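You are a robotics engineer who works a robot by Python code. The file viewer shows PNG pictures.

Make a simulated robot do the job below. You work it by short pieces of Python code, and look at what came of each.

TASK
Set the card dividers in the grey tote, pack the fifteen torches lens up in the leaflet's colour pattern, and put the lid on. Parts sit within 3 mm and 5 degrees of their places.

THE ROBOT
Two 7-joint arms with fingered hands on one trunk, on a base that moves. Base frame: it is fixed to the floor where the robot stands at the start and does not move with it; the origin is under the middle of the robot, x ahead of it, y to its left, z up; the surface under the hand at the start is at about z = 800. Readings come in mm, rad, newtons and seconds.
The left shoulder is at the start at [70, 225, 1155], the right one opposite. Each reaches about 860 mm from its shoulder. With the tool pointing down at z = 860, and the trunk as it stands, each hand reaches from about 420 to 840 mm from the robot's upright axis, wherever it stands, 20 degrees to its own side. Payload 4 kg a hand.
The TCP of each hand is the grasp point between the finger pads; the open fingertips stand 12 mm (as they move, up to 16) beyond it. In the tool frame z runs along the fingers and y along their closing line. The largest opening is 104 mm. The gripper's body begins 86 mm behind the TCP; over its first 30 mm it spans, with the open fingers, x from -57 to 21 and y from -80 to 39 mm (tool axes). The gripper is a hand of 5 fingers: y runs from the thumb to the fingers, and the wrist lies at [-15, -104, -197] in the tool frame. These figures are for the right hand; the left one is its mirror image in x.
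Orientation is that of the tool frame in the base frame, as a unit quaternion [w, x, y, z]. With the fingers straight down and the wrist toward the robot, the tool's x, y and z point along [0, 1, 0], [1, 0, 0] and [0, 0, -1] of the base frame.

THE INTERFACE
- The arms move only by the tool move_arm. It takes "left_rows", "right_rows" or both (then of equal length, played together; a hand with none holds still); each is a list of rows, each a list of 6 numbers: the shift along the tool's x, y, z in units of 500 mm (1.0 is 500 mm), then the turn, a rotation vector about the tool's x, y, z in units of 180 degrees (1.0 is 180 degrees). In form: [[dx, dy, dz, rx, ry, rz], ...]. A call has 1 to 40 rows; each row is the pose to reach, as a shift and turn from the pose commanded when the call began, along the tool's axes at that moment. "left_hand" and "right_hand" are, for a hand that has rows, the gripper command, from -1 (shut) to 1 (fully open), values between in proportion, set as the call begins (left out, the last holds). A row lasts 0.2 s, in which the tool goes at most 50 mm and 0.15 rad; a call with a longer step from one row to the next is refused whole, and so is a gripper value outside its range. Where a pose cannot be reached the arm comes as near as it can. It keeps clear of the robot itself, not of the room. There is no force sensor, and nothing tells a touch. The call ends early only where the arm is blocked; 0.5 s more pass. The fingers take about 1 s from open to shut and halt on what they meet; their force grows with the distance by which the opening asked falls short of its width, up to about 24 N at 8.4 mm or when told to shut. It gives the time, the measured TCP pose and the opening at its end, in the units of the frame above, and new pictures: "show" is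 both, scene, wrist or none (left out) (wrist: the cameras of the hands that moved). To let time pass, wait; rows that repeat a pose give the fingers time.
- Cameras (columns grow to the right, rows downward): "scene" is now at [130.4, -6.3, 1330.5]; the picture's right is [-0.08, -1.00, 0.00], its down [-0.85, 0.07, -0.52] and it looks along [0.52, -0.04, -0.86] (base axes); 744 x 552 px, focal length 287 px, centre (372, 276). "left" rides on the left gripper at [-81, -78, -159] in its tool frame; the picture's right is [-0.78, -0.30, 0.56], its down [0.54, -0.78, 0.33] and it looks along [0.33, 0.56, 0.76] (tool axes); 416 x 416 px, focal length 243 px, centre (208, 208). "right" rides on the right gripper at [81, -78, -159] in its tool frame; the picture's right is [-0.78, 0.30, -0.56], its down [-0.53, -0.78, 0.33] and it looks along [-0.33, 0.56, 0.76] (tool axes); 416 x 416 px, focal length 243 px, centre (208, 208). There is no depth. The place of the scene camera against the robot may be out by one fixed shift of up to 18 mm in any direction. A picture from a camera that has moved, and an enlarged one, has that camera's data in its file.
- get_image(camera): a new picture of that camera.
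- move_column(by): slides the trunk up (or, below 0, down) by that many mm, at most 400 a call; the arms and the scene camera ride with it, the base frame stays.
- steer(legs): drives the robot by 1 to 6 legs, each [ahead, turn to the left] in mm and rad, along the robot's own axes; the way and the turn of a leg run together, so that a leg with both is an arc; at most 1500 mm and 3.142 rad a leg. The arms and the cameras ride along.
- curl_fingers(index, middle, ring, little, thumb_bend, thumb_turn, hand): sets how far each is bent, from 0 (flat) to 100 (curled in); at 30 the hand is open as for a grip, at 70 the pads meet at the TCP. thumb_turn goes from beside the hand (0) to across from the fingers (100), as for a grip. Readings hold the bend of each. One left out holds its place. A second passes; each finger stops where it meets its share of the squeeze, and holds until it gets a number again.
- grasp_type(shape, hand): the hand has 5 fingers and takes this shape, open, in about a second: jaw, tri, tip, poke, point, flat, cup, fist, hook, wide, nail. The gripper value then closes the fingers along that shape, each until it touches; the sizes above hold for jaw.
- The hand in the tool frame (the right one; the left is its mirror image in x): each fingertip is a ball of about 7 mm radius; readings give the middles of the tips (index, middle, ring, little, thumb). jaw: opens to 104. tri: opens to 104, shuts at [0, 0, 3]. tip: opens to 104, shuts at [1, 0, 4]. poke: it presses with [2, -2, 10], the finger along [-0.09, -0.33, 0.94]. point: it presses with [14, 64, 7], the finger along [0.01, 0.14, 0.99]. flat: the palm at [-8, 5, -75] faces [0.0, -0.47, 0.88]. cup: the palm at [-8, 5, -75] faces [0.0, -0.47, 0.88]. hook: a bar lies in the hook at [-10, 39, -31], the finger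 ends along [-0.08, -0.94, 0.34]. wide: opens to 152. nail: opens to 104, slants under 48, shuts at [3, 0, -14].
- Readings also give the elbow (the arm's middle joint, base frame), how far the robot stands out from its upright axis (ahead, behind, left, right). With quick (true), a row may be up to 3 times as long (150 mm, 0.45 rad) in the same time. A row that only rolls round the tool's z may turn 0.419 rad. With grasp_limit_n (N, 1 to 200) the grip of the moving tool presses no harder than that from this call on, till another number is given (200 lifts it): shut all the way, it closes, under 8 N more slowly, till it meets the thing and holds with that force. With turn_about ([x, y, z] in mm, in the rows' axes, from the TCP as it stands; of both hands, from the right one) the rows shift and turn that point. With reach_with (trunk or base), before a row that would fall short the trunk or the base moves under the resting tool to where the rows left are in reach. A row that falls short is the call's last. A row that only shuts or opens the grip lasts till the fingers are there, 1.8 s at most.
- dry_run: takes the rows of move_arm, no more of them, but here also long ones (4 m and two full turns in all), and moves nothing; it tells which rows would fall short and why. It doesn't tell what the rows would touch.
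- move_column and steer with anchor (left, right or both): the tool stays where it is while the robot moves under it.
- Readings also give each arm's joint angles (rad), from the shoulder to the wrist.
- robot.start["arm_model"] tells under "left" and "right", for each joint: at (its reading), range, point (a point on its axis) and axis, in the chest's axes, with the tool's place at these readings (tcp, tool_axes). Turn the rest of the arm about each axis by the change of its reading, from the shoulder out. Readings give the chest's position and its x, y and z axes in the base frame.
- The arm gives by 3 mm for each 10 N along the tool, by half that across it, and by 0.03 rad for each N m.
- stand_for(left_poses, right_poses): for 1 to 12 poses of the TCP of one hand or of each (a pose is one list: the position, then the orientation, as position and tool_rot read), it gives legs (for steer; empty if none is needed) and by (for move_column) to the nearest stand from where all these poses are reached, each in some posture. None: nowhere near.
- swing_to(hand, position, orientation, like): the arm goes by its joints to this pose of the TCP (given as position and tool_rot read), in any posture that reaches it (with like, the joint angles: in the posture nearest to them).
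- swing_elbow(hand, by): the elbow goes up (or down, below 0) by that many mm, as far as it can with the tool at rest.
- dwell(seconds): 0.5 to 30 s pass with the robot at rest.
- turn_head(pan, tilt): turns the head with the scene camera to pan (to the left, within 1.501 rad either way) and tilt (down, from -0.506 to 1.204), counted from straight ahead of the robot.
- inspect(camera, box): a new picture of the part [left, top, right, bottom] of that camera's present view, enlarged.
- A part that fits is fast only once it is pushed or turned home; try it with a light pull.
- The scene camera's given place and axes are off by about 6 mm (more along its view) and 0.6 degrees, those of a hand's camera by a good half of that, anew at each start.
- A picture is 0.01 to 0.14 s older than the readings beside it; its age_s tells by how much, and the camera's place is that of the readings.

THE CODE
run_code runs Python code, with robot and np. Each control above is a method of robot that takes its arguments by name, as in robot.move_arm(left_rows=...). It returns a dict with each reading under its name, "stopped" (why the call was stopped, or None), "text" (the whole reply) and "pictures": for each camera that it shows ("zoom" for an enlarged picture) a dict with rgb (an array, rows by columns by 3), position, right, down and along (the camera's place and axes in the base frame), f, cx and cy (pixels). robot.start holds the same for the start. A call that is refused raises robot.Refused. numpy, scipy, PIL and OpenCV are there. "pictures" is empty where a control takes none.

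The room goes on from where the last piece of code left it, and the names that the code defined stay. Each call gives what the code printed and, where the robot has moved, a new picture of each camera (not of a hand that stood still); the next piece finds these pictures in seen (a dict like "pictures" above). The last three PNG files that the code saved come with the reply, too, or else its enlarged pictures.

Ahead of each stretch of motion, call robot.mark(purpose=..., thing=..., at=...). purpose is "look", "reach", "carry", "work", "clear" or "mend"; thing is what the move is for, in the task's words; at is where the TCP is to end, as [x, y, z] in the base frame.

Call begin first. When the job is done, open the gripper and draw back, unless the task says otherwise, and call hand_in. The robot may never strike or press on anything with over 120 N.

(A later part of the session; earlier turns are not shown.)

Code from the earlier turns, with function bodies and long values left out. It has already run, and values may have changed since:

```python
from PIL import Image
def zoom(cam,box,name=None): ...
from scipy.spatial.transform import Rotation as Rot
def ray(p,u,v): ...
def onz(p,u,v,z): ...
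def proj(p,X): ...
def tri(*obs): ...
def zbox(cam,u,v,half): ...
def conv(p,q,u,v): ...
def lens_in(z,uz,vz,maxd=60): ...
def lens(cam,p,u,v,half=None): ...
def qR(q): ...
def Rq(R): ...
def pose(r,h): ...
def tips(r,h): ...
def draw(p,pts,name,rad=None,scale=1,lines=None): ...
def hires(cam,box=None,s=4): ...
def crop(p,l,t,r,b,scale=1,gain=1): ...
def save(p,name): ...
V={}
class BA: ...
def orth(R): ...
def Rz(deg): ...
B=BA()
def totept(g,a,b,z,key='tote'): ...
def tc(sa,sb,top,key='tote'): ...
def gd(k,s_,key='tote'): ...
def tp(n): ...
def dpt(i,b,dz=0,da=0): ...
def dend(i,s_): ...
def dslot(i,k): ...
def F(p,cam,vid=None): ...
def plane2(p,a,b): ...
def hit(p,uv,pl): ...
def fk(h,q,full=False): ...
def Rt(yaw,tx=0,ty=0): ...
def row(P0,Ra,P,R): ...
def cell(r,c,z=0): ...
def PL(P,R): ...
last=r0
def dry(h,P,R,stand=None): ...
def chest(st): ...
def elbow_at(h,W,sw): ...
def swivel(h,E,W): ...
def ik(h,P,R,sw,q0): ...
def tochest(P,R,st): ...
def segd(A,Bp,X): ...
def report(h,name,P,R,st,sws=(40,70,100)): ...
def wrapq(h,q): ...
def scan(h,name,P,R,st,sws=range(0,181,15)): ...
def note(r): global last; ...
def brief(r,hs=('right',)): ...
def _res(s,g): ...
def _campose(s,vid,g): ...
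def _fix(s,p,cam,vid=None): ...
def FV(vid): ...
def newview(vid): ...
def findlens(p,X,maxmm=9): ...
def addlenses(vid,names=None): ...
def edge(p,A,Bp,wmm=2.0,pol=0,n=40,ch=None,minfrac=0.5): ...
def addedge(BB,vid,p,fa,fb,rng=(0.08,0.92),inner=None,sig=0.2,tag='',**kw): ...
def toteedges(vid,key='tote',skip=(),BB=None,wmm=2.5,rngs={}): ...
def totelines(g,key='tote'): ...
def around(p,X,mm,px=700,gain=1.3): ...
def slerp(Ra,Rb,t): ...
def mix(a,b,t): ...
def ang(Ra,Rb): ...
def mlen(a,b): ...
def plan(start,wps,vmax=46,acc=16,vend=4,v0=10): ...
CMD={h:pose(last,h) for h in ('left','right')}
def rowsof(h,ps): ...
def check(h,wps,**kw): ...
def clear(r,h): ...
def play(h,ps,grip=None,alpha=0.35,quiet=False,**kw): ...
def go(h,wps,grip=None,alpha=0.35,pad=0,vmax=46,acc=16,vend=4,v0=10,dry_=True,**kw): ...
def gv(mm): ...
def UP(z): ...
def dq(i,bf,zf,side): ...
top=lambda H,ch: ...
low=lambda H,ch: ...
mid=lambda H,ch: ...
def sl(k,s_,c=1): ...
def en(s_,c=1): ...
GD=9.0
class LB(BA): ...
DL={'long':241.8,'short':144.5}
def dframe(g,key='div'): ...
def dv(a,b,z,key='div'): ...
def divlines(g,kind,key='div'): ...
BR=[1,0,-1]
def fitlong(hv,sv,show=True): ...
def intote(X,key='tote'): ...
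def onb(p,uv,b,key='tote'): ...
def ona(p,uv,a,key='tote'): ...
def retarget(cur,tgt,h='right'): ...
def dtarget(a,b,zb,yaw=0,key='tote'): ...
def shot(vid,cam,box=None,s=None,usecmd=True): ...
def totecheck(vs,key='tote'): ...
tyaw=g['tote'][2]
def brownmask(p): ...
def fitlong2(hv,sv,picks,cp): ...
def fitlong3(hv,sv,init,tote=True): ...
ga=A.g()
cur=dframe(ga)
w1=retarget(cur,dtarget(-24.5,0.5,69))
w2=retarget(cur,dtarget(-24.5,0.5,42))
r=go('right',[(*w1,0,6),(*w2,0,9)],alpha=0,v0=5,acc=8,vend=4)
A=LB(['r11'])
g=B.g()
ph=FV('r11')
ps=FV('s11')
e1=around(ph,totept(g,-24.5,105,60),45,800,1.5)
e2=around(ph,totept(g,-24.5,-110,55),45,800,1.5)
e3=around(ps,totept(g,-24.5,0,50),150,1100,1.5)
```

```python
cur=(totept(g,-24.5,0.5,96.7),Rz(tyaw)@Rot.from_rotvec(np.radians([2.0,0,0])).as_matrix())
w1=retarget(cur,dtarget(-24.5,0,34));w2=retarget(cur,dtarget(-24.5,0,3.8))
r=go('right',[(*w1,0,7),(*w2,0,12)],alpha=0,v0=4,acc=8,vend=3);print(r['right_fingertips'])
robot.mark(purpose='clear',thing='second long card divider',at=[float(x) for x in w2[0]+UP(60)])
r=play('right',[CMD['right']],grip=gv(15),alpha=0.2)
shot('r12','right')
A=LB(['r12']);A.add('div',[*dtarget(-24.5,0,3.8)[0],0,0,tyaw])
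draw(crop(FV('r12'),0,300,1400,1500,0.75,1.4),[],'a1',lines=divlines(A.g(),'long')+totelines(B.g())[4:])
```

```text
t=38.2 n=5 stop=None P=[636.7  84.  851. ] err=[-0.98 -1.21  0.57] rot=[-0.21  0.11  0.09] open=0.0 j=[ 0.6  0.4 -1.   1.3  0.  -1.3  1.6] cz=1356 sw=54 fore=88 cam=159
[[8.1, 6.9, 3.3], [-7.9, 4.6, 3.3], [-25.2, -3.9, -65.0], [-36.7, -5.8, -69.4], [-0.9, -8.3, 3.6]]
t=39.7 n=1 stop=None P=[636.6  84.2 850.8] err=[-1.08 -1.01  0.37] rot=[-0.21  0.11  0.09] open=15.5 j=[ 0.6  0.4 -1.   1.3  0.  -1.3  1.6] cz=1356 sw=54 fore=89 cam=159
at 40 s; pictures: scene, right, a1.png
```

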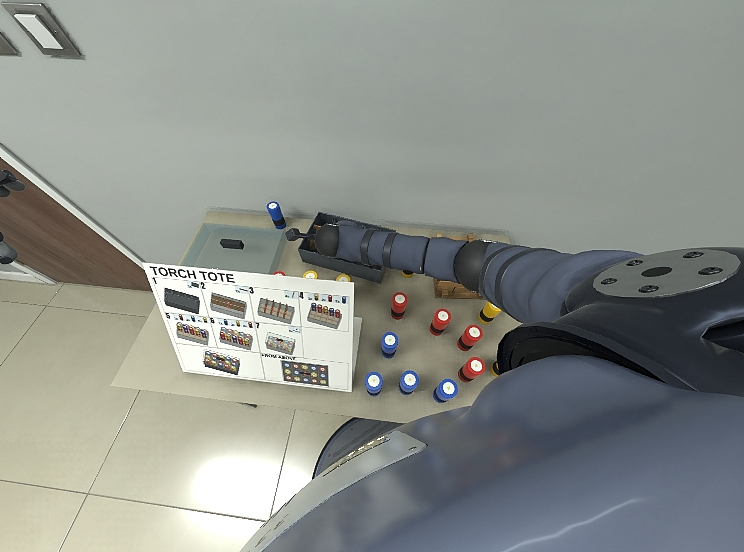

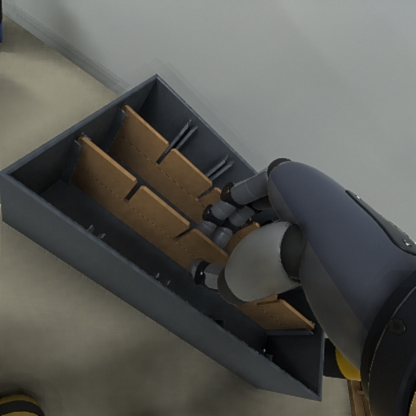

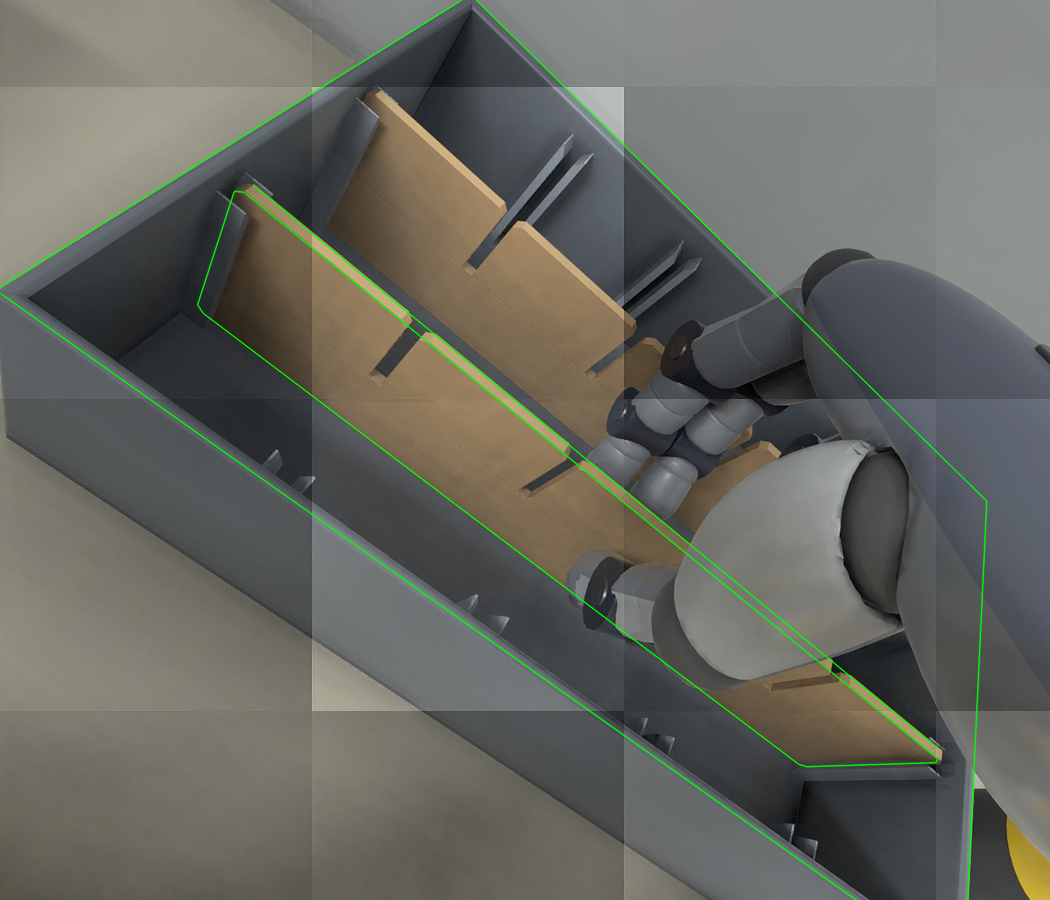

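```python
def toshort(i,name):
    g=B.g();D=dpt(i,lambda g:0)(g);ryaw=g['rack'][2];P,R=CMD['right']
    robot.mark(purpose='reach',thing=name,at=[float(x) for x in D-UP(GD)])
    return go('right',[(P+UP(20),R,0,22),(P+UP(100),R,45),(D+UP(95),Rt(ryaw),45),(D+UP(14),Rt(ryaw)),(D-UP(GD),Rt(ryaw),0,14)],vend=3)
r=toshort(2,'first short card divider')
shot('r13','right',[0,104,312,416]);shot('s13','scene',[248,184,496,368])
g=B.g()
c_=around(FV('r13'),dpt(2,lambda g:0)(g)-UP(10),110,700);draw(c_,tips(last,'right')[[0,1,4]],'a1',7,lines=[(dq(i,en(1),top,-1)(g),dq(i,en(-1),top,-1)(g)) for i in range(2,4)])
A=totecheck(['s13']);ps=A.fix(V['s13'],'scene','s13')
cT=around(ps,totept(g,0,0,50),150,1200,1.5);save(cT,'a2')
```

```text
t=43.4 n=16 stop=None P=[ 607.5 -253.1  853.8] err=[-0.08 -2.09  0.53] rot=[-0.01 -0.16 -0.17] open=15.6 j=[ 0.1  1.3 -0.8  1.7  0.2 -0.7  1.6] cz=1356 sw=111 fore=326 cam=262
s13 far:0.2,0.1(40) near:0.2,0.1(37) left:0.0,-0.1(40) right:-0.0,-0.1(40)
s13 far:-0.0,0.0(40) near:-0.0,-0.0(40) left:0.1,-0.0(40) right:-0.0,-0.0(40)
tote shift [-0.21 -0.01  0.02]
at 43 s; pictures: scene, right, a1.png, a2.png
```

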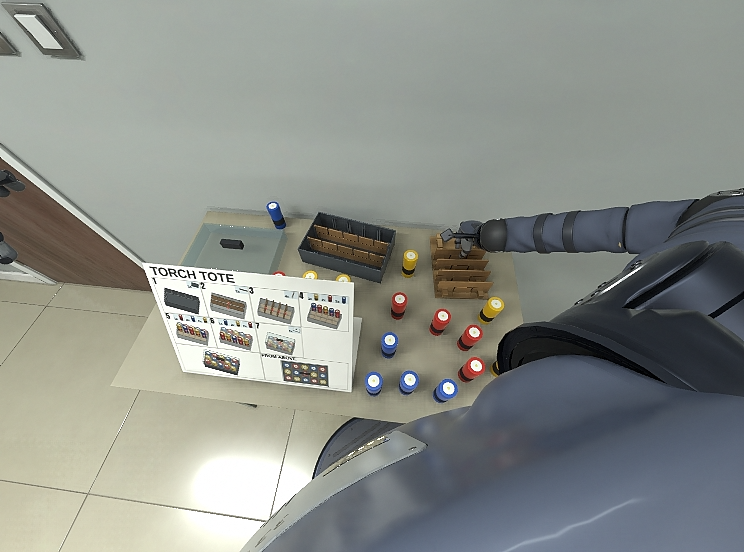

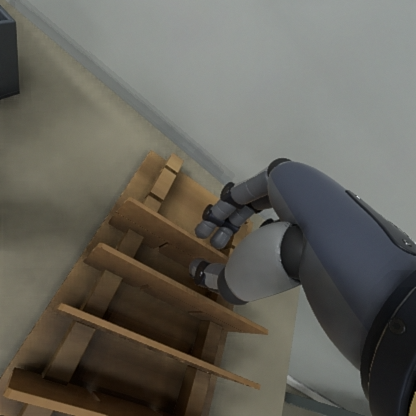

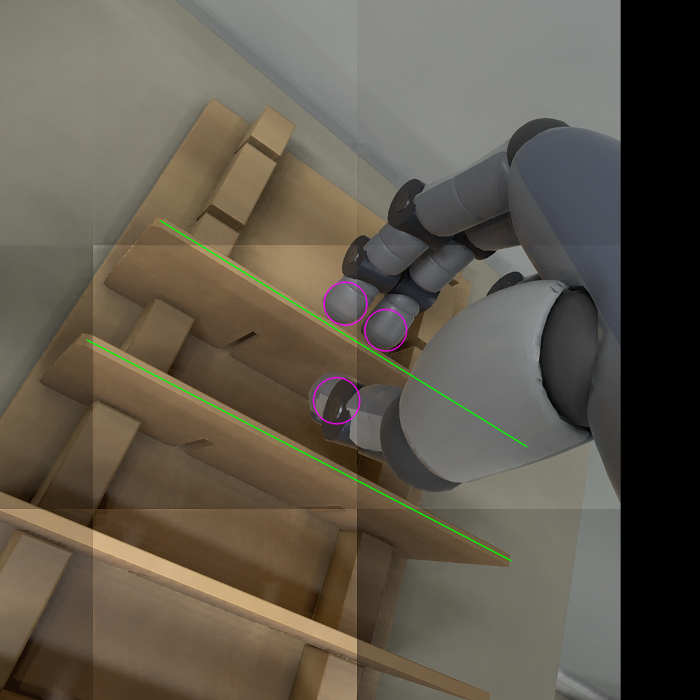

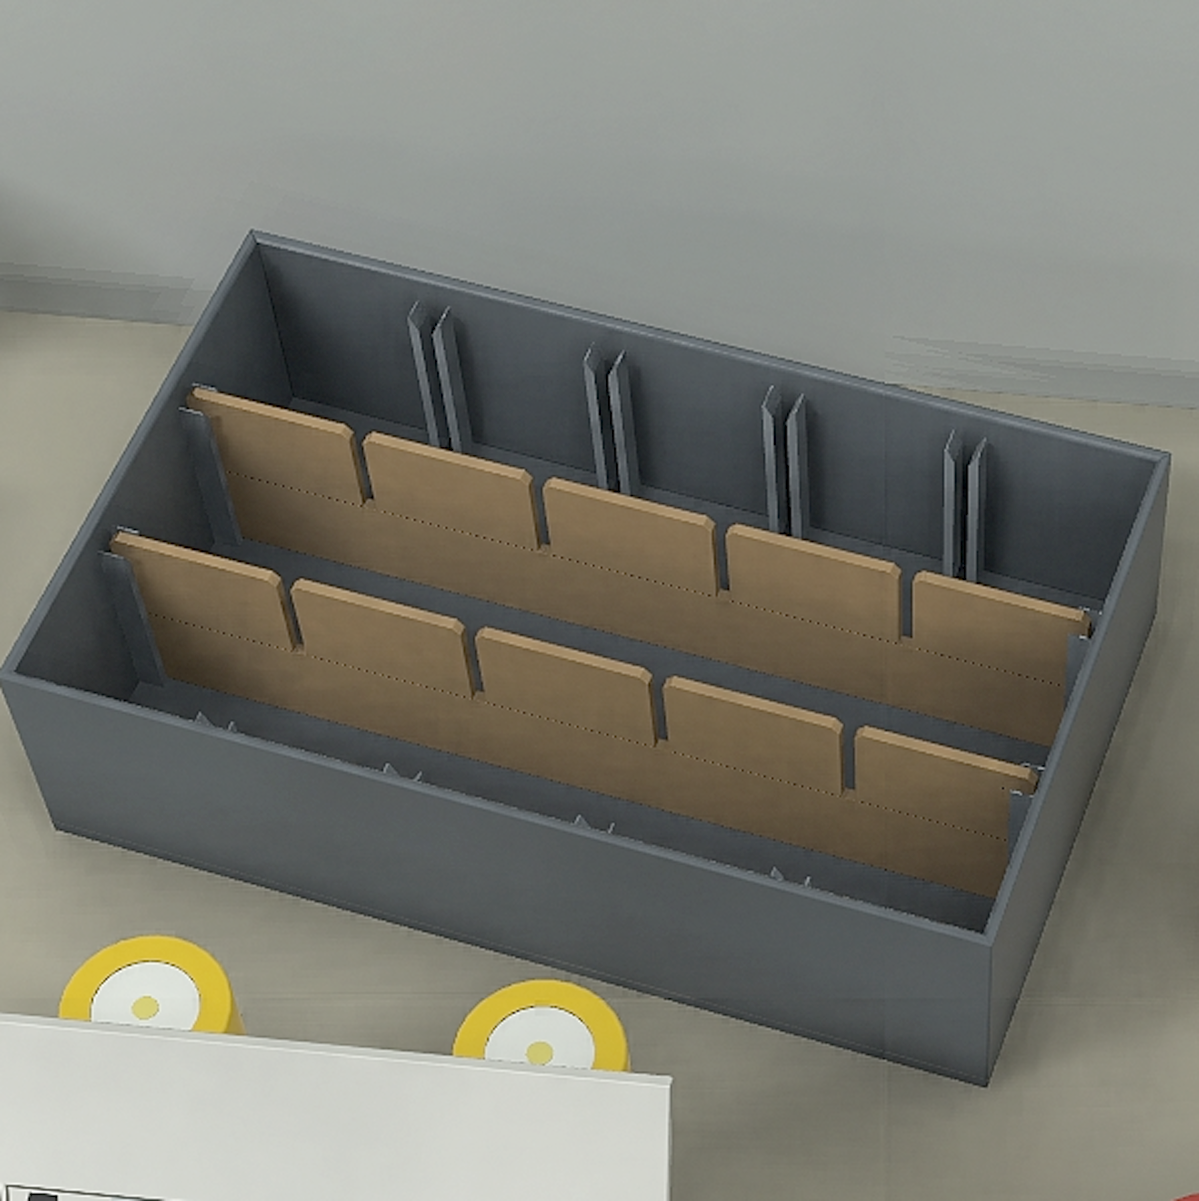

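```python
for uv in [(360,433),(538,479),(721,525),(908,571),(287,580),(471,629),(658,678),(850,727)]: print(intote(onz(cT,*uv,g['zt'][0]+59)))
def carryshort(b,name,F_=8):
    g=B.g();ryaw=g['rack'][2];tyaw=g['tote'][2]
    play('right',[CMD['right']],grip=-1,grasp_limit_n=F_,quiet=True);print(last['t'],last['right_fingertips'])
    Pt=totept(g,0,b,0)
    robot.mark(purpose='carry',thing=name,at=[float(Pt[0]),float(Pt[1]),850.])
    P0=CMD['right'][0];P1=P0+UP(122)
    r=go('right',[(P0+UP(30),Rt(ryaw),0,18),(P1,Rt(ryaw),50),(Pt+UP(165),Rt(tyaw+90),35),(Pt+UP(122),Rt(tyaw+90))],v0=5,acc=13);print(r['right_fingertips']);return r
r=carryshort(73.75,'first short card divider')
shot('r14','right');shot('s14','scene',[248,150,496,334])
P,R=pose(last,'right')
A=LB(['r14']);A.add('div',[*(P+UP(GD)),0,0,tyaw+90])
draw(crop(FV('r14'),0,300,1400,1500,0.8,1.4),[],'a1',lines=divlines(A.g(),'short')+totelines(B.g())[4:])
draw(around(FV('s14'),P-UP(30),130,900,1.4),[],'a2',lines=divlines(A.g(),'short'))
```

```text
[25.65 74.39 59.  ]
[25.34 25.63 59.  ]
[ 25.41 -23.4   59.  ]
[ 25.79 -72.46  59.  ]
[-23.72  73.37  59.  ]
[-23.98  24.21  59.  ]
[-24.   -24.67  59.  ]
[-23.66 -73.76  59.  ]
44.5 [[8.4, 4.4, 4.5], [-9.5, 5.3, 3.8], [-25.8, -6.7, -56.6], [-35.7, -7.9, -62.7], [0.1, -9.0, 2.9]]
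t=48.4 n=17 stop=None P=[683.5 142.5 922.3] err=[-2.84 -1.06 -0.29] rot=[0.02 0.11 0.19] open=0.0 j=[ 0.9  0.5 -1.   1.   1.3 -0.8 -0.5] cz=1355 sw=63 fore=214 cam=173
[[8.5, 5.8, 3.6], [-9.3, 7.4, 3.7], [-24.2, -5.5, -66.4], [-36.7, -6.3, -70.8], [-0.2, -6.5, 3.7]]
at 48 s; pictures: scene, right, a1.png, a2.png
```

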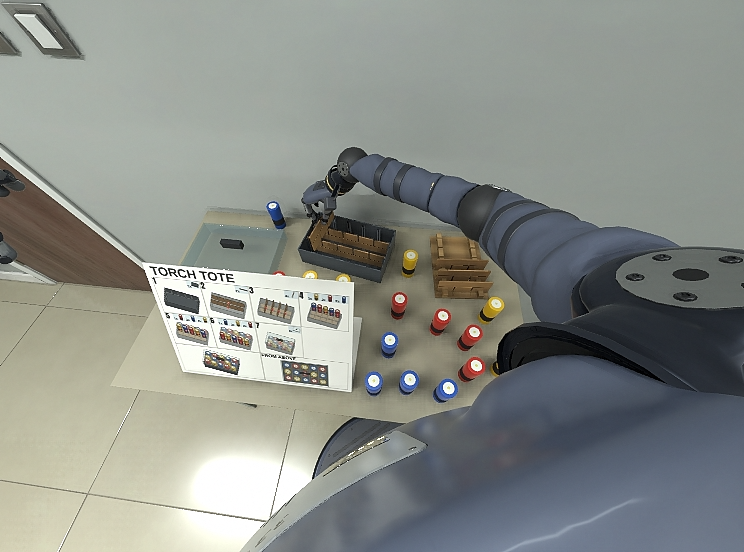

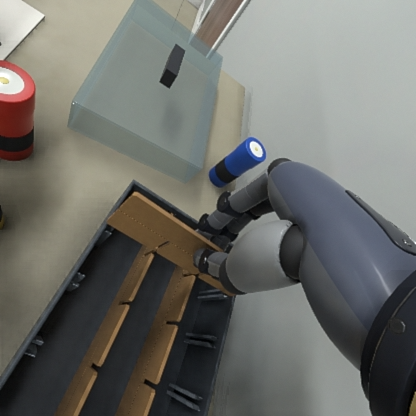

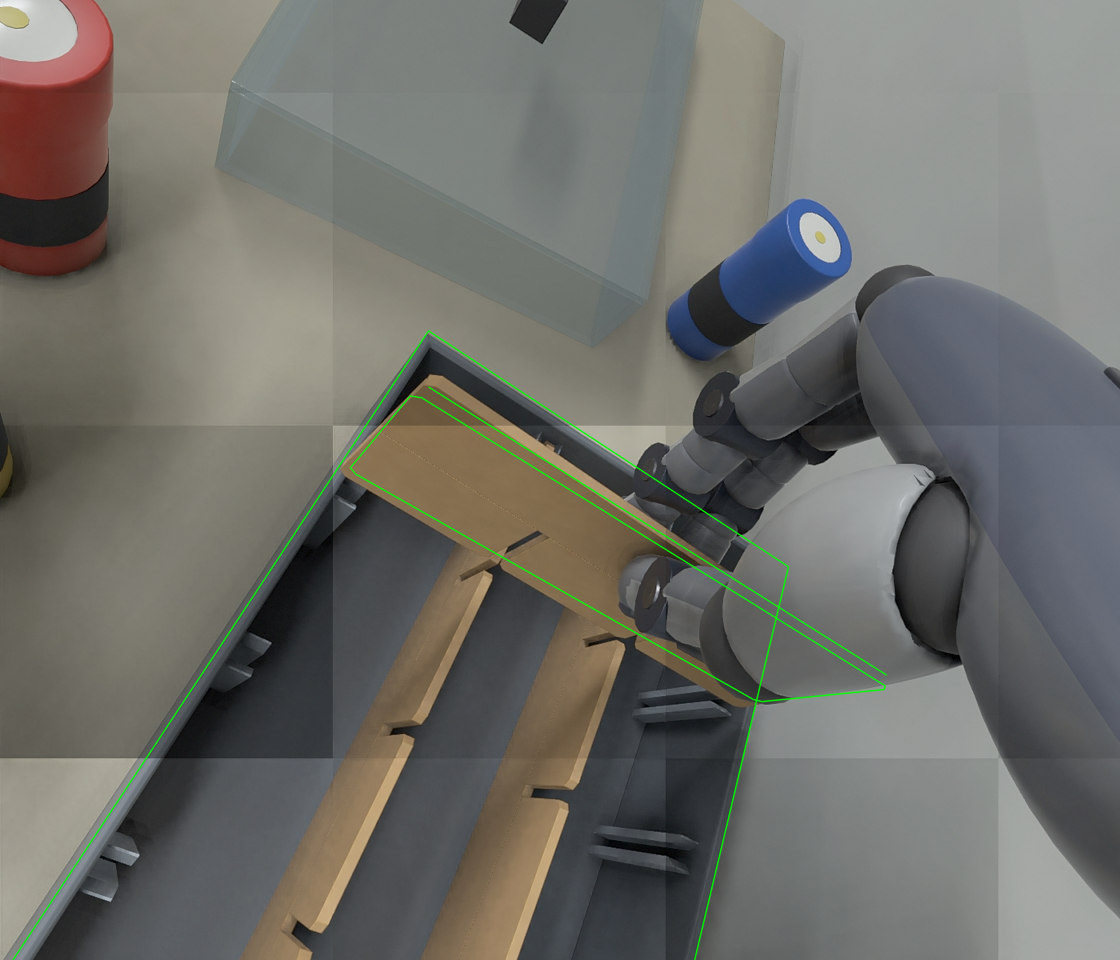

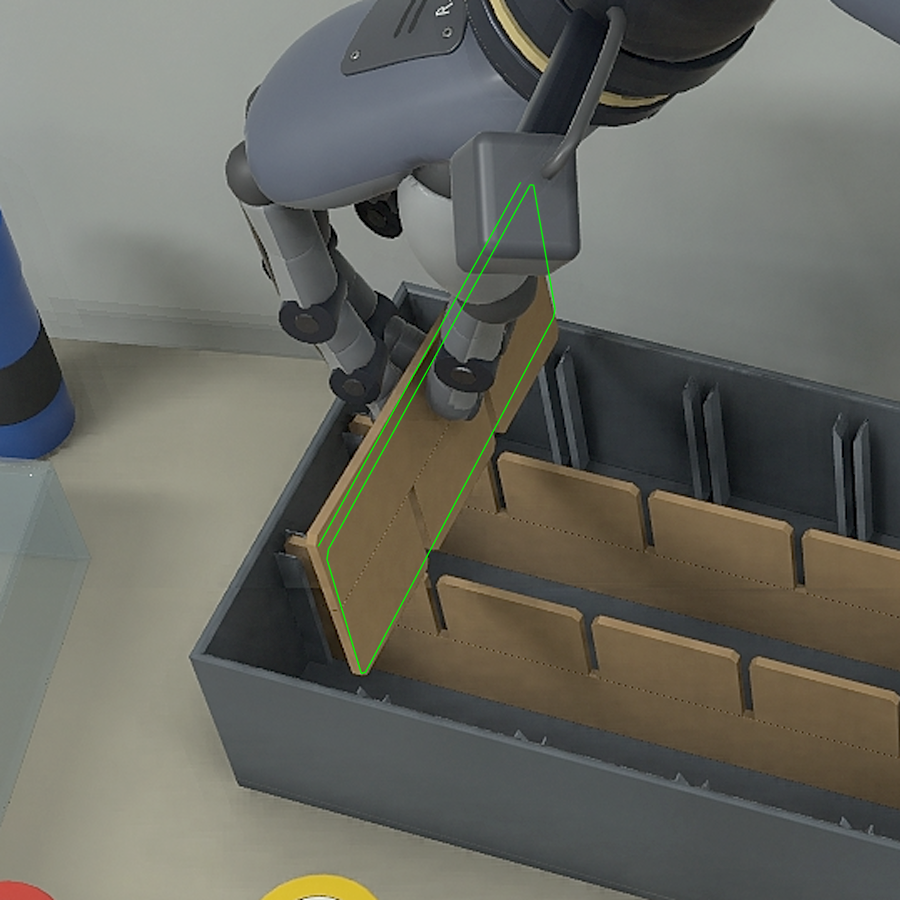

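```python
newview('r14');newview('s14');B.P['v_r14'][2]=np.array([.7]*3+[1.8]*3)
addlenses('r14',['B5','R5']);addlenses('s14',['B4','B5','R1','Y1'])
RG_H={'far':(0.45,0.7),'left':(0.65,0.97),'near':(0.25,0.6)}
toteedges('r14',skip=('right',),rngs=RG_H,wmm=2.5);toteedges('s14',rngs={'far':(0.4,0.95),'left':(0.6,0.95)})
B.solve();B.show('c_right','v_r14','v_s14','zt','tote','tdim','ht','B5','R5')
def fitshort(hv,sv,init,picks=(),ws=(4,2,1.2),rgh=None,skip=('right',),draw_=True):
    P,R=pose(last,'right')
    A=LB([hv,sv]);A.add('div',init,np.array([3,3,3,5,5,6.]));L=DL['short']/2
    A.extra.append(lambda g:(dframe(g)[1].T@(P+R@[0,-0.2,3.3]-dframe(g)[0]))[0]/2.0)
    for vid,p,uv,X in picks: A.ob(vid,p,uv,dv(*X),0.6,str(uv))
    if picks: A.solve()
    for it,w in enumerate(ws):
        A.obs=[];ph=A.fix(V[hv],'right',hv);ps=A.fix(V[sv],'scene',sv);C=dv(0,0,-27)(A.g());o=[]
        def E(vid,p,a,b,tag,rng=(0.05,0.95),ww=w): o.append(addedge(A,vid,p,dv(*a),dv(*b),rng=rng,inner=C,tag=tag,wmm=ww,ch=BR,pol=-1,sig=0.25))
        E(hv,ph,(1.5,L-3,0),(1.5,18,0),'top');E(hv,ph,(-1.5,L,-3),(-1.5,L,-52),'end')
        E(hv,ph,(-1.5,L-3,-55),(-1.5,36,-55),'bot0');E(hv,ph,(-1.5,19,-55),(-1.5,2,-55),'bot1');E(hv,ph,(-1.5,-32,-55),(-1.5,3-L,-55),'bot2')
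        E(sv,ps,(1.5,L-3,0),(1.5,15,0),'stop');E(sv,ps,(1.5,L,-3),(1.5,L,-52),'send');E(sv,ps,(-1.5,L-3,-55),(-1.5,50,-55),'sbot0');E(sv,ps,(-1.5,-30,-55),(-1.5,3-L,-55),'sbot2');E(sv,ps,(-1.5,-L,-35),(-1.5,-L,-53),'sfar')
        if rgh is not None:
            import io,contextlib
            with contextlib.redirect_stdout(io.StringIO() if it<len(ws)-1 else __import__('sys').stdout):
                toteedges(hv,BB=A,skip=skip,rngs=rgh,wmm=2.5);toteedges(sv,BB=A,skip=('far',),wmm=2)
        A.solve(it==len(ws)-1)
    print(' '.join(o));A.show('div');ga=A.g()
    for b,z in [(L,-55),(-L,-55),(L,0),(-L,0)]: print(intote(dv(0,b,z)(ga)),end=' ')
    print()
    if draw_:
        a_=around(A.fix(V[hv],'right',hv),dv(0,10,-35)(ga),80,650,1.4);b_=around(A.fix(V[sv],'scene',sv),dv(0,0,-35)(ga),85,650,1.4)
        draw(a_,[],'t1',lines=divlines(ga,'short'));draw(b_,[],'t2',lines=divlines(ga,'short'));side(['t1','t2'],'a1')
    return A
def side(ns,out):
    import os
    ims=[np.array(Image.open(n+'.png')) for n in ns];H=max(i.shape[0] for i in ims)
    for n in ns: os.remove(n+'.png')
    Image.fromarray(np.hstack([np.pad(i,((0,H-i.shape[0]),(0,0),(0,0))) for i in ims])).save(out+'.png')
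P,R=pose(last,'right');L=72.25
cp=crop(FV('r14'),0,300,1400,1500,0.8);cq=around(FV('s14'),P-UP(30),130,900,1.4)
A=fitshort('r14','s14',[*(P+UP(GD)),0,0,tyaw+90],[('r14',cp,(421,385),(-1.5,L,-2)),('r14',cp,(343,466),(-1.5,L,-53)),('r14',cp,(543,533),(-1.5,24.6,-27.5)),('r14',cp,(748,708),(-1.5,2-L,-55)),('s14',cq,(312,545),(0,L,-1)),('s14',cq,(361,674),(0,L-1,-54)),('s14',cq,(557,337),(-1.5,-L,-53))],ws=(2,1.2));ga=A.g()
```

```text
r14 B5:[0.0, -0.6]
s14 B5:[-0.2, -0.0] R1:[-0.2, 0.1] Y1:[-0.1, 0.0]
r14 far:-0.1,-0.1(24) near:-0.0,-0.1(39) left:-0.8,-0.8(40)
s14 far:0.2,0.2(40) near:0.2,0.1(38) left:-0.0,-0.1(40) right:-0.1,-0.1(40)
rms 0.3697722746076636
  out r3 c1(1065, 801) [2.8  1.42]
c_right [-2.39, 2.2, -0.32, 1.6, -1.1, 2.11] +- [0.48, 0.51, 0.58, 1.44, 1.31, 1.3]
v_r14 [0.14, -0.36, 0.34, 0.21, -0.16, -0.0] +- [0.51, 0.54, 0.45, 1.45, 1.46, 1.21]
v_s14 [0.01, -0.01, 0.0, 0.14, 0.01, -0.01] +- [0.33, 0.33, 0.33, 0.74, 0.74, 0.95]
zt [800.52] +- [0.75]
tote [659.79, 74.59, -21.17] +- [0.52, 0.34, 0.08]
tdim [153.31, 251.32, 65.9] +- [0.28, 0.36, 0.43]
ht [91.71] +- [0.4]
B5 [783.73, 301.81] +- [0.83, 0.59]
R5 [524.75, 255.49] +- [0.67, 0.57]
rms 1.119825222681832
  out s14 (557, 337) [ 0.76 -3.08]
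rms 0.21781920298614876
top:-0.0,-0.0(39) end:0.1,-0.1(40) bot0:-0.0,-0.0(40) bot1:0.0,0.0(40) bot2:0.0,0.1(40) stop:0.0,0.1(40) send:-0.3,-0.0(40) sbot0:0.1,-0.0(40) sbot2:0.2,0.2(40) sfar:0.6,0.6(40)
div [684.74, 144.86, 931.01, 3.43, 5.77, 68.99] +- [0.37, 0.55, 1.05, 0.3, 0.29, 0.17]
[-77.5   69.03  80.18] [66.74 68.99 71.55] [-74.23  74.56 134.81] [ 70.01  74.52 126.17]
at 48 s; pictures: a1.png
```

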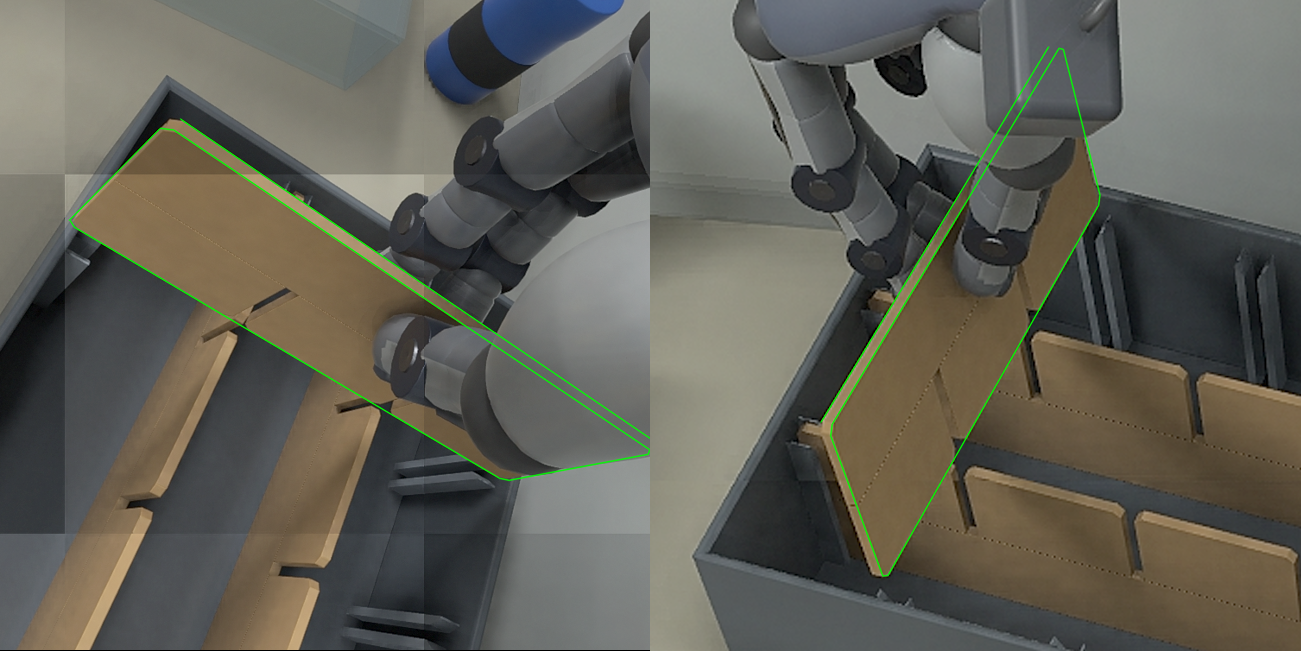

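```python
def aim(A,b,zb,**kw):
    w=retarget(dframe(A.g()),dtarget(0,b,zb,90));return go('right',[(*w,0,12)],alpha=0,v0=5,acc=8,vend=3,**kw)
def look_short(n,b,zb,rgh,**kw):
    shot(f'r{n}','right',[0,104,312,416]);shot(f's{n}','scene',[248,150,496,334]);print(last['right_fingertips'])
    return fitshort(f'r{n}',f's{n}',[*dtarget(0,b,zb,90)[0],0,0,B.g()['tote'][2]+90],rgh=rgh,**kw)
r=aim(A,73.75,68.5)
A=look_short(15,73.75,68.5,RG_H)
```

```text
t=49.5 n=4 stop=None P=[688.3 144.  914.6] err=[ 0.49  1.69 -0.89] rot=[-0.17  0.4   0.27] open=0.0 j=[ 0.8  0.5 -1.   1.   1.2 -0.7 -0.5] cz=1355 sw=63 fore=209 cam=165
[[8.5, 5.8, 3.6], [-9.3, 7.4, 3.7], [-24.2, -5.5, -66.4], [-36.7, -6.3, -70.8], [-0.2, -6.5, 3.7]]
r15 far:0.0,0.1(19) near:-0.0,-0.0(37) left:0.0,-0.0(40)
s15 near:0.1,0.1(39) left:0.3,-0.2(31) right:-0.1,-0.1(40)
rms 0.12470432758939382
top:0.0,-0.0(40) end:0.0,-0.0(40) bot0:0.0,-0.0(40) bot1:0.0,-0.0(40) bot2:0.0,0.0(40) stop:-0.1,-0.0(40) send:-0.2,0.1(40) sbot0:-0.0,-0.2(38) sbot2:0.0,-0.1(23) sfar:-
div [688.03, 143.84, 924.82, 0.14, 0.22, 68.93] +- [0.54, 0.72, 1.21, 0.34, 0.33, 0.22]
[-71.05  74.45  69.47] [73.45 74.69 69.12] [-70.92  74.65 124.47] [ 73.58  74.9  124.12]
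at 50 s; pictures: scene, right, a1.png
```

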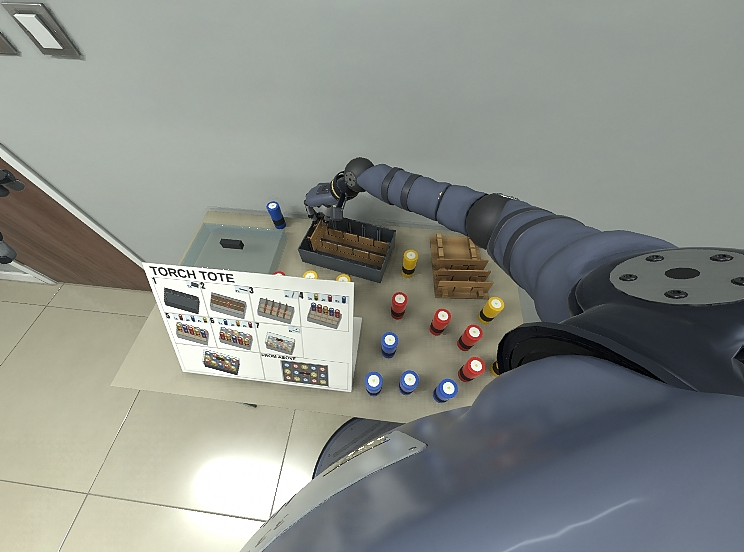

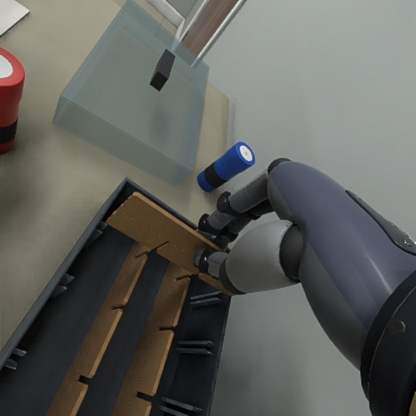

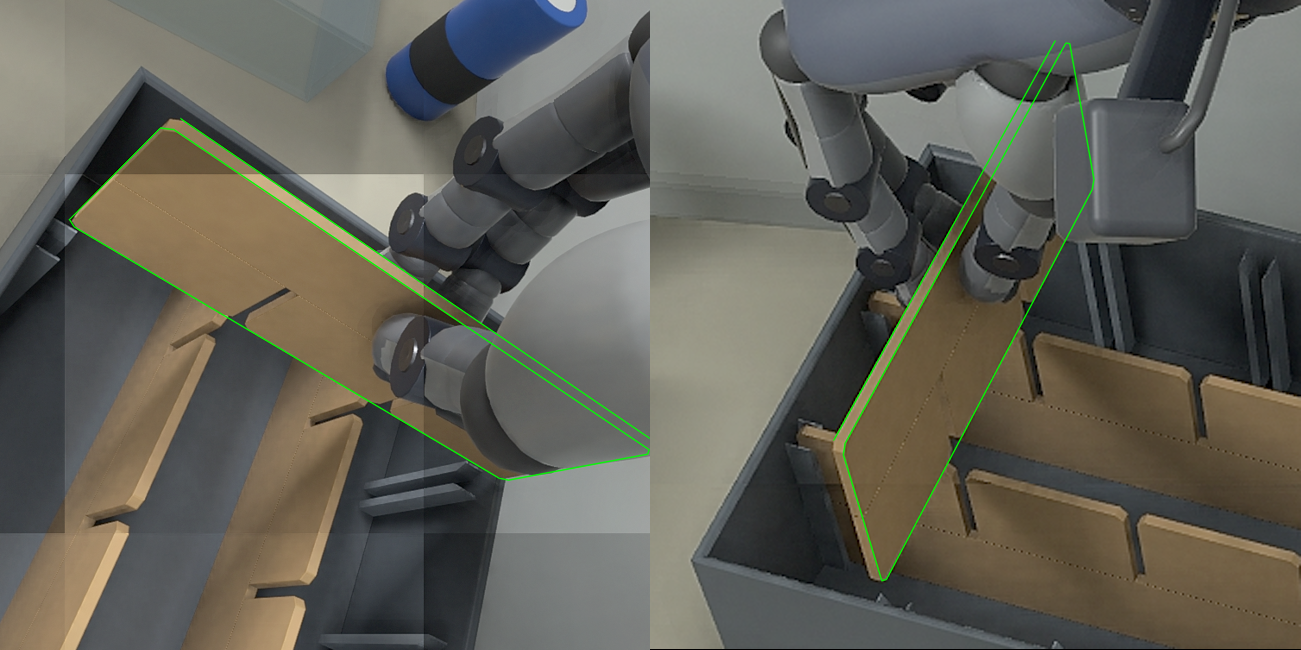

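```python
def enter(A,b,zb,k=0.7,z0=68.5):
    cur=dframe(A.g());cur=mix(dtarget(0,b,z0,90),cur,k)
    w1=retarget(cur,dtarget(0,b,65,90));w2=retarget(cur,dtarget(0,b,zb,90))
    return go('right',[(*w1,0,6),(*w2,0,9)],alpha=0,v0=4,acc=8,vend=4)
def peek(n,b,zb):
    shot(f'r{n}','right',[0,104,312,416]);shot(f's{n}','scene',[248,184,496,334]);print(last['right_fingertips'])
    A=LB([f'r{n}']);A.add('div',[*dtarget(0,b,zb,90)[0],0,0,B.g()['tote'][2]+90]);ga=A.g()
    a_=around(FV(f'r{n}'),dv(0,10,-35)(ga),85,650,1.4);b_=around(FV(f's{n}'),dv(0,0,-35)(ga),85,650,1.4)
    ls=divlines(ga,'short')
    draw(a_,[],'t1',lines=ls);draw(b_,[],'t2',lines=ls);side(['t1','t2'],'a1')
r=enter(A,73.75,42);peek(16,73.75,42)
```

```text
t=50.7 n=4 stop=None P=[687.7 144.7 887.4] err=[ 0.99  2.71 -1.04] rot=[0.09 0.01 0.31] open=0.0 j=[ 0.8  0.5 -0.9  1.   1.3 -0.6 -0.6] cz=1355 sw=63 fore=197 cam=167
[[8.5, 5.8, 3.6], [-9.3, 7.4, 3.7], [-24.2, -5.5, -66.4], [-36.7, -6.3, -70.8], [-0.2, -6.5, 3.7]]
at 51 s; pictures: scene, right, a1.png
```

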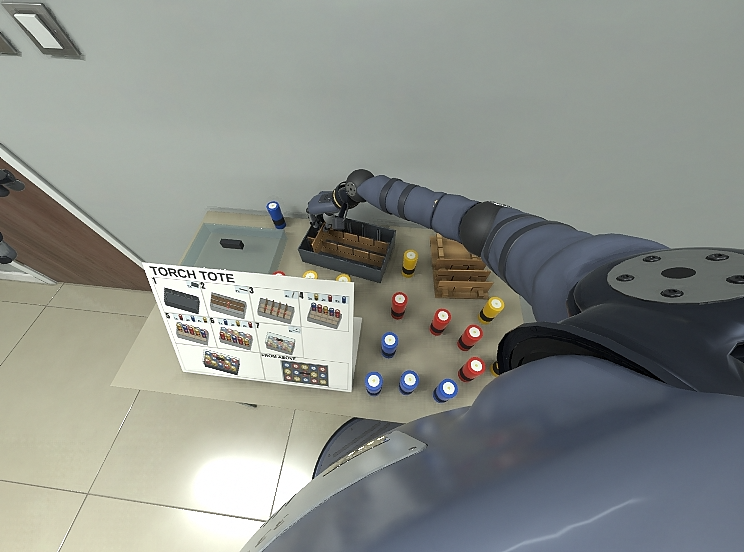

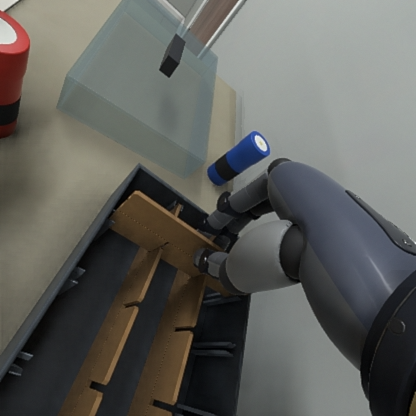

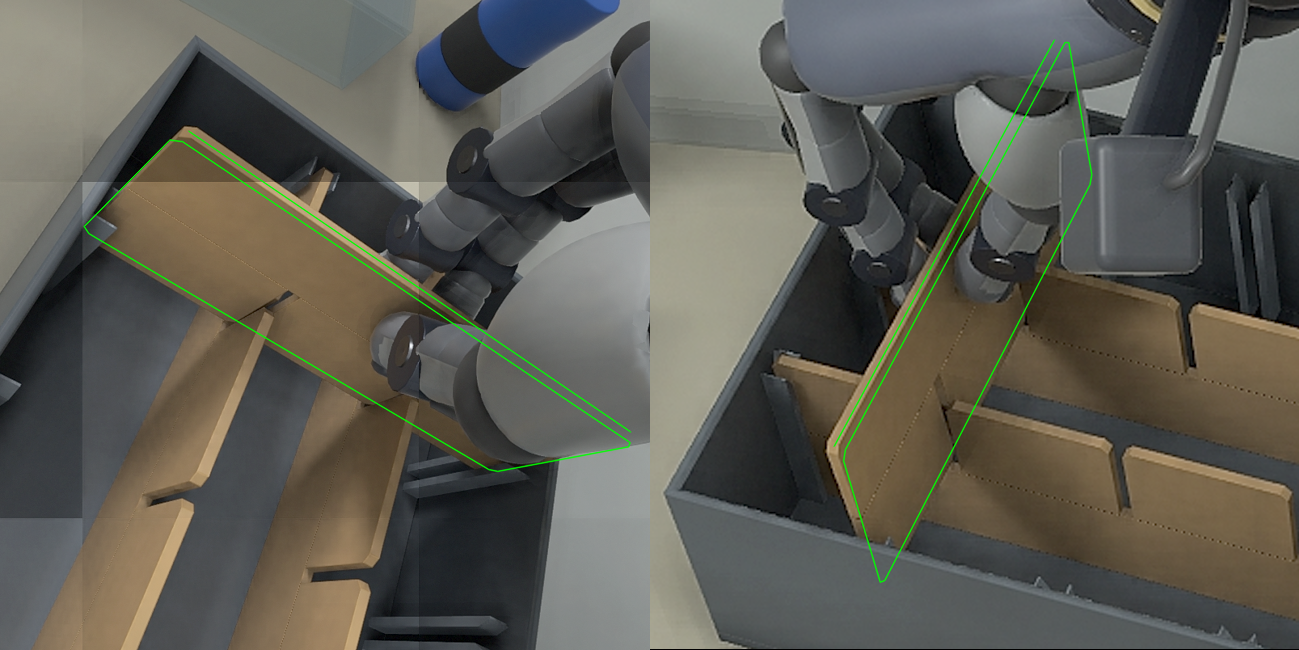

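```python
def home(dz,da=0,db=0,name=''):
    P,R=CMD['right'];d=Rz(B.g()['tote'][2])@np.array([da,db,0.])
    r=go('right',[(P+d-UP(7),R,0,7),(P+d-UP(dz),R,0,12)],alpha=0,v0=5,acc=8,vend=3);print(r['right_fingertips'])
    robot.mark(purpose='clear',thing=name,at=[float(x) for x in P+UP(60)])
    return play('right',[CMD['right']],grip=gv(15),alpha=0.35)
r=home(37.8,0,-1.6,'first short card divider');peek(17,73.75,3.8)
```

```text
t=52.0 n=5 stop=None P=[684.5 142.4 851.6] err=[-1.63  1.9   0.96] rot=[ 0.21 -0.01  0.2 ] open=1.3 j=[ 0.8  0.4 -0.9  0.8  1.3 -0.6 -0.8] cz=1355 sw=60 fore=183 cam=175
[[8.5, 5.8, 3.6], [-9.1, 5.6, 4.4], [-24.2, -5.5, -66.4], [-36.7, -6.3, -70.8], [0.0, -7.7, 2.5]]
t=53.3 n=1 stop=None P=[684.3 142.1 850.4] err=[-1.83  1.6  -0.24] rot=[0.1  0.01 0.2 ] open=13.2 j=[ 0.8  0.4 -0.9  0.8  1.3 -0.6 -0.8] cz=1355 sw=60 fore=183 cam=175
[[8.8, 13.4, 4.3], [-9.2, 14.4, 4.7], [-24.9, -6.8, -59.0], [-36.4, -7.9, -64.1], [0.3, -15.0, 3.4]]
at 53 s; pictures: scene, right, a1.png
```

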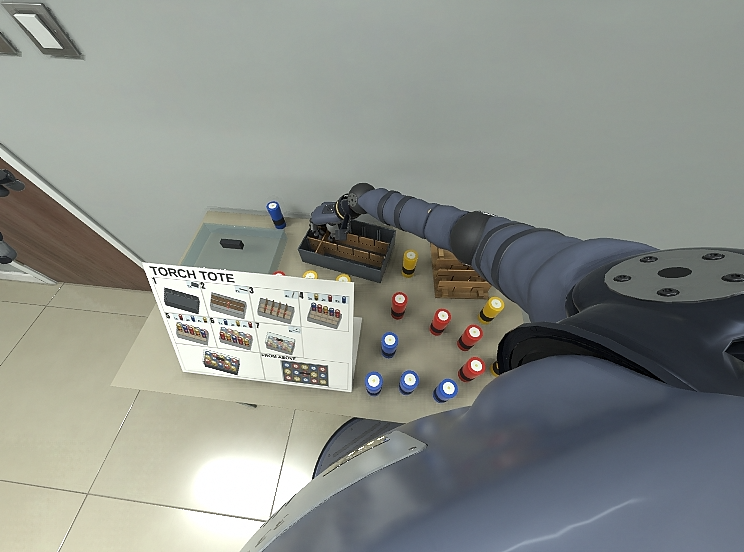

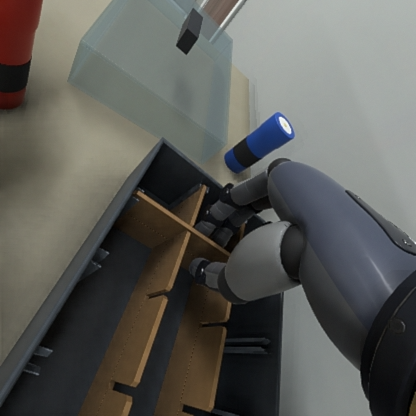

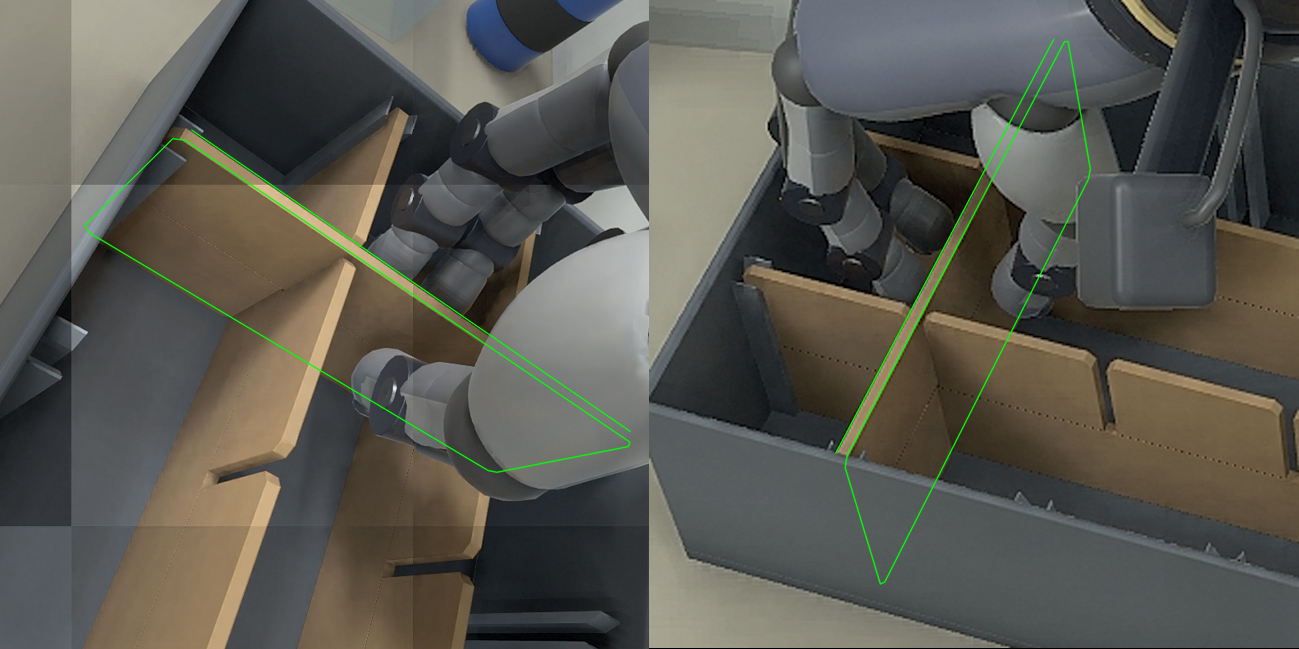

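```python
r=toshort(3,'second short card divider')
shot('r18','right',[104,104,312,416]);g=B.g()
c_=around(FV('r18'),dpt(3,lambda g:0)(g)-UP(10),70,450);draw(c_,tips(last,'right')[[0,1,4]],'a2',7,lines=[(dq(i,en(1),top,-1)(g),dq(i,en(-1),top,-1)(g)) for i in range(3,5)])
r=carryshort(24.6,'second short card divider')
def first_short(n,b,rgh):
    shot(f'r{n}','right',[0,104,312,416]);shot(f's{n}','scene',[248,150,496,334])
    P,R=pose(last,'right');return fitshort(f'r{n}',f's{n}',[*(P+UP(GD)),1,3,B.g()['tote'][2]+90],ws=(6,4,2,1.2),rgh=rgh)
RG2={'far':(0.62,0.85),'left':(0.65,0.97),'near':(0.03,0.7)}
A=first_short(19,24.6,RG2)
```

```text
t=57.2 n=17 stop=None P=[ 571.3 -249.3  852. ] err=[-0.32 -1.08 -1.19] rot=[-0.16  0.01 -0.08] open=14.9 j=[-0.2  1.3 -0.7  1.8  0.2 -0.8  1.7] cz=1356 sw=112 fore=312 cam=241
58.3 [[8.9, 5.1, 5.2], [-7.9, 4.9, 3.3], [-25.3, -6.6, -57.6], [-36.2, -8.1, -62.3], [-0.5, -9.0, 3.8]]
t=62.2 n=17 stop=None P=[669.5  99.3 923.8] err=[0.82 1.77 1.28] rot=[0.04 0.23 0.3 ] open=0.0 j=[ 0.7  0.6 -0.8  1.2  1.2 -0.9 -0.5] cz=1356 sw=59 fore=226 cam=167
[[8.9, 4.5, 4.0], [-8.7, 5.5, 3.4], [-25.1, -4.5, -66.0], [-36.9, -4.9, -70.8], [-0.7, -9.5, 1.9]]
r19 far:-0.0,0.0(30) near:0.0,0.0(40) left:0.0,-0.0(40)
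s19 near:0.1,0.0(38) left:0.0,-0.1(40) right:-0.1,-0.1(40)
rms 0.38166386348387216
top:-0.2,0.2(38) end:0.1,-0.1(38) bot0:0.1,0.0(40) bot1:0.0,-0.0(40) bot2:-0.1,-0.0(22) stop:- send:-0.8,1.0(26) sbot0:0.0,-0.2(36) sbot2:-0.1,-0.2(40) sfar:-
div [670.88, 101.2, 937.41, 3.65, 9.01, 71.96] +- [0.48, 0.73, 1.42, 0.39, 0.4, 0.23]
[-74.3   16.46  87.26] [69.73 23.6  78.1 ] [-71.29  25.24 141.47] [ 72.75  32.38 132.31]
at 62 s; pictures: scene, right, a2.png, a1.png
```

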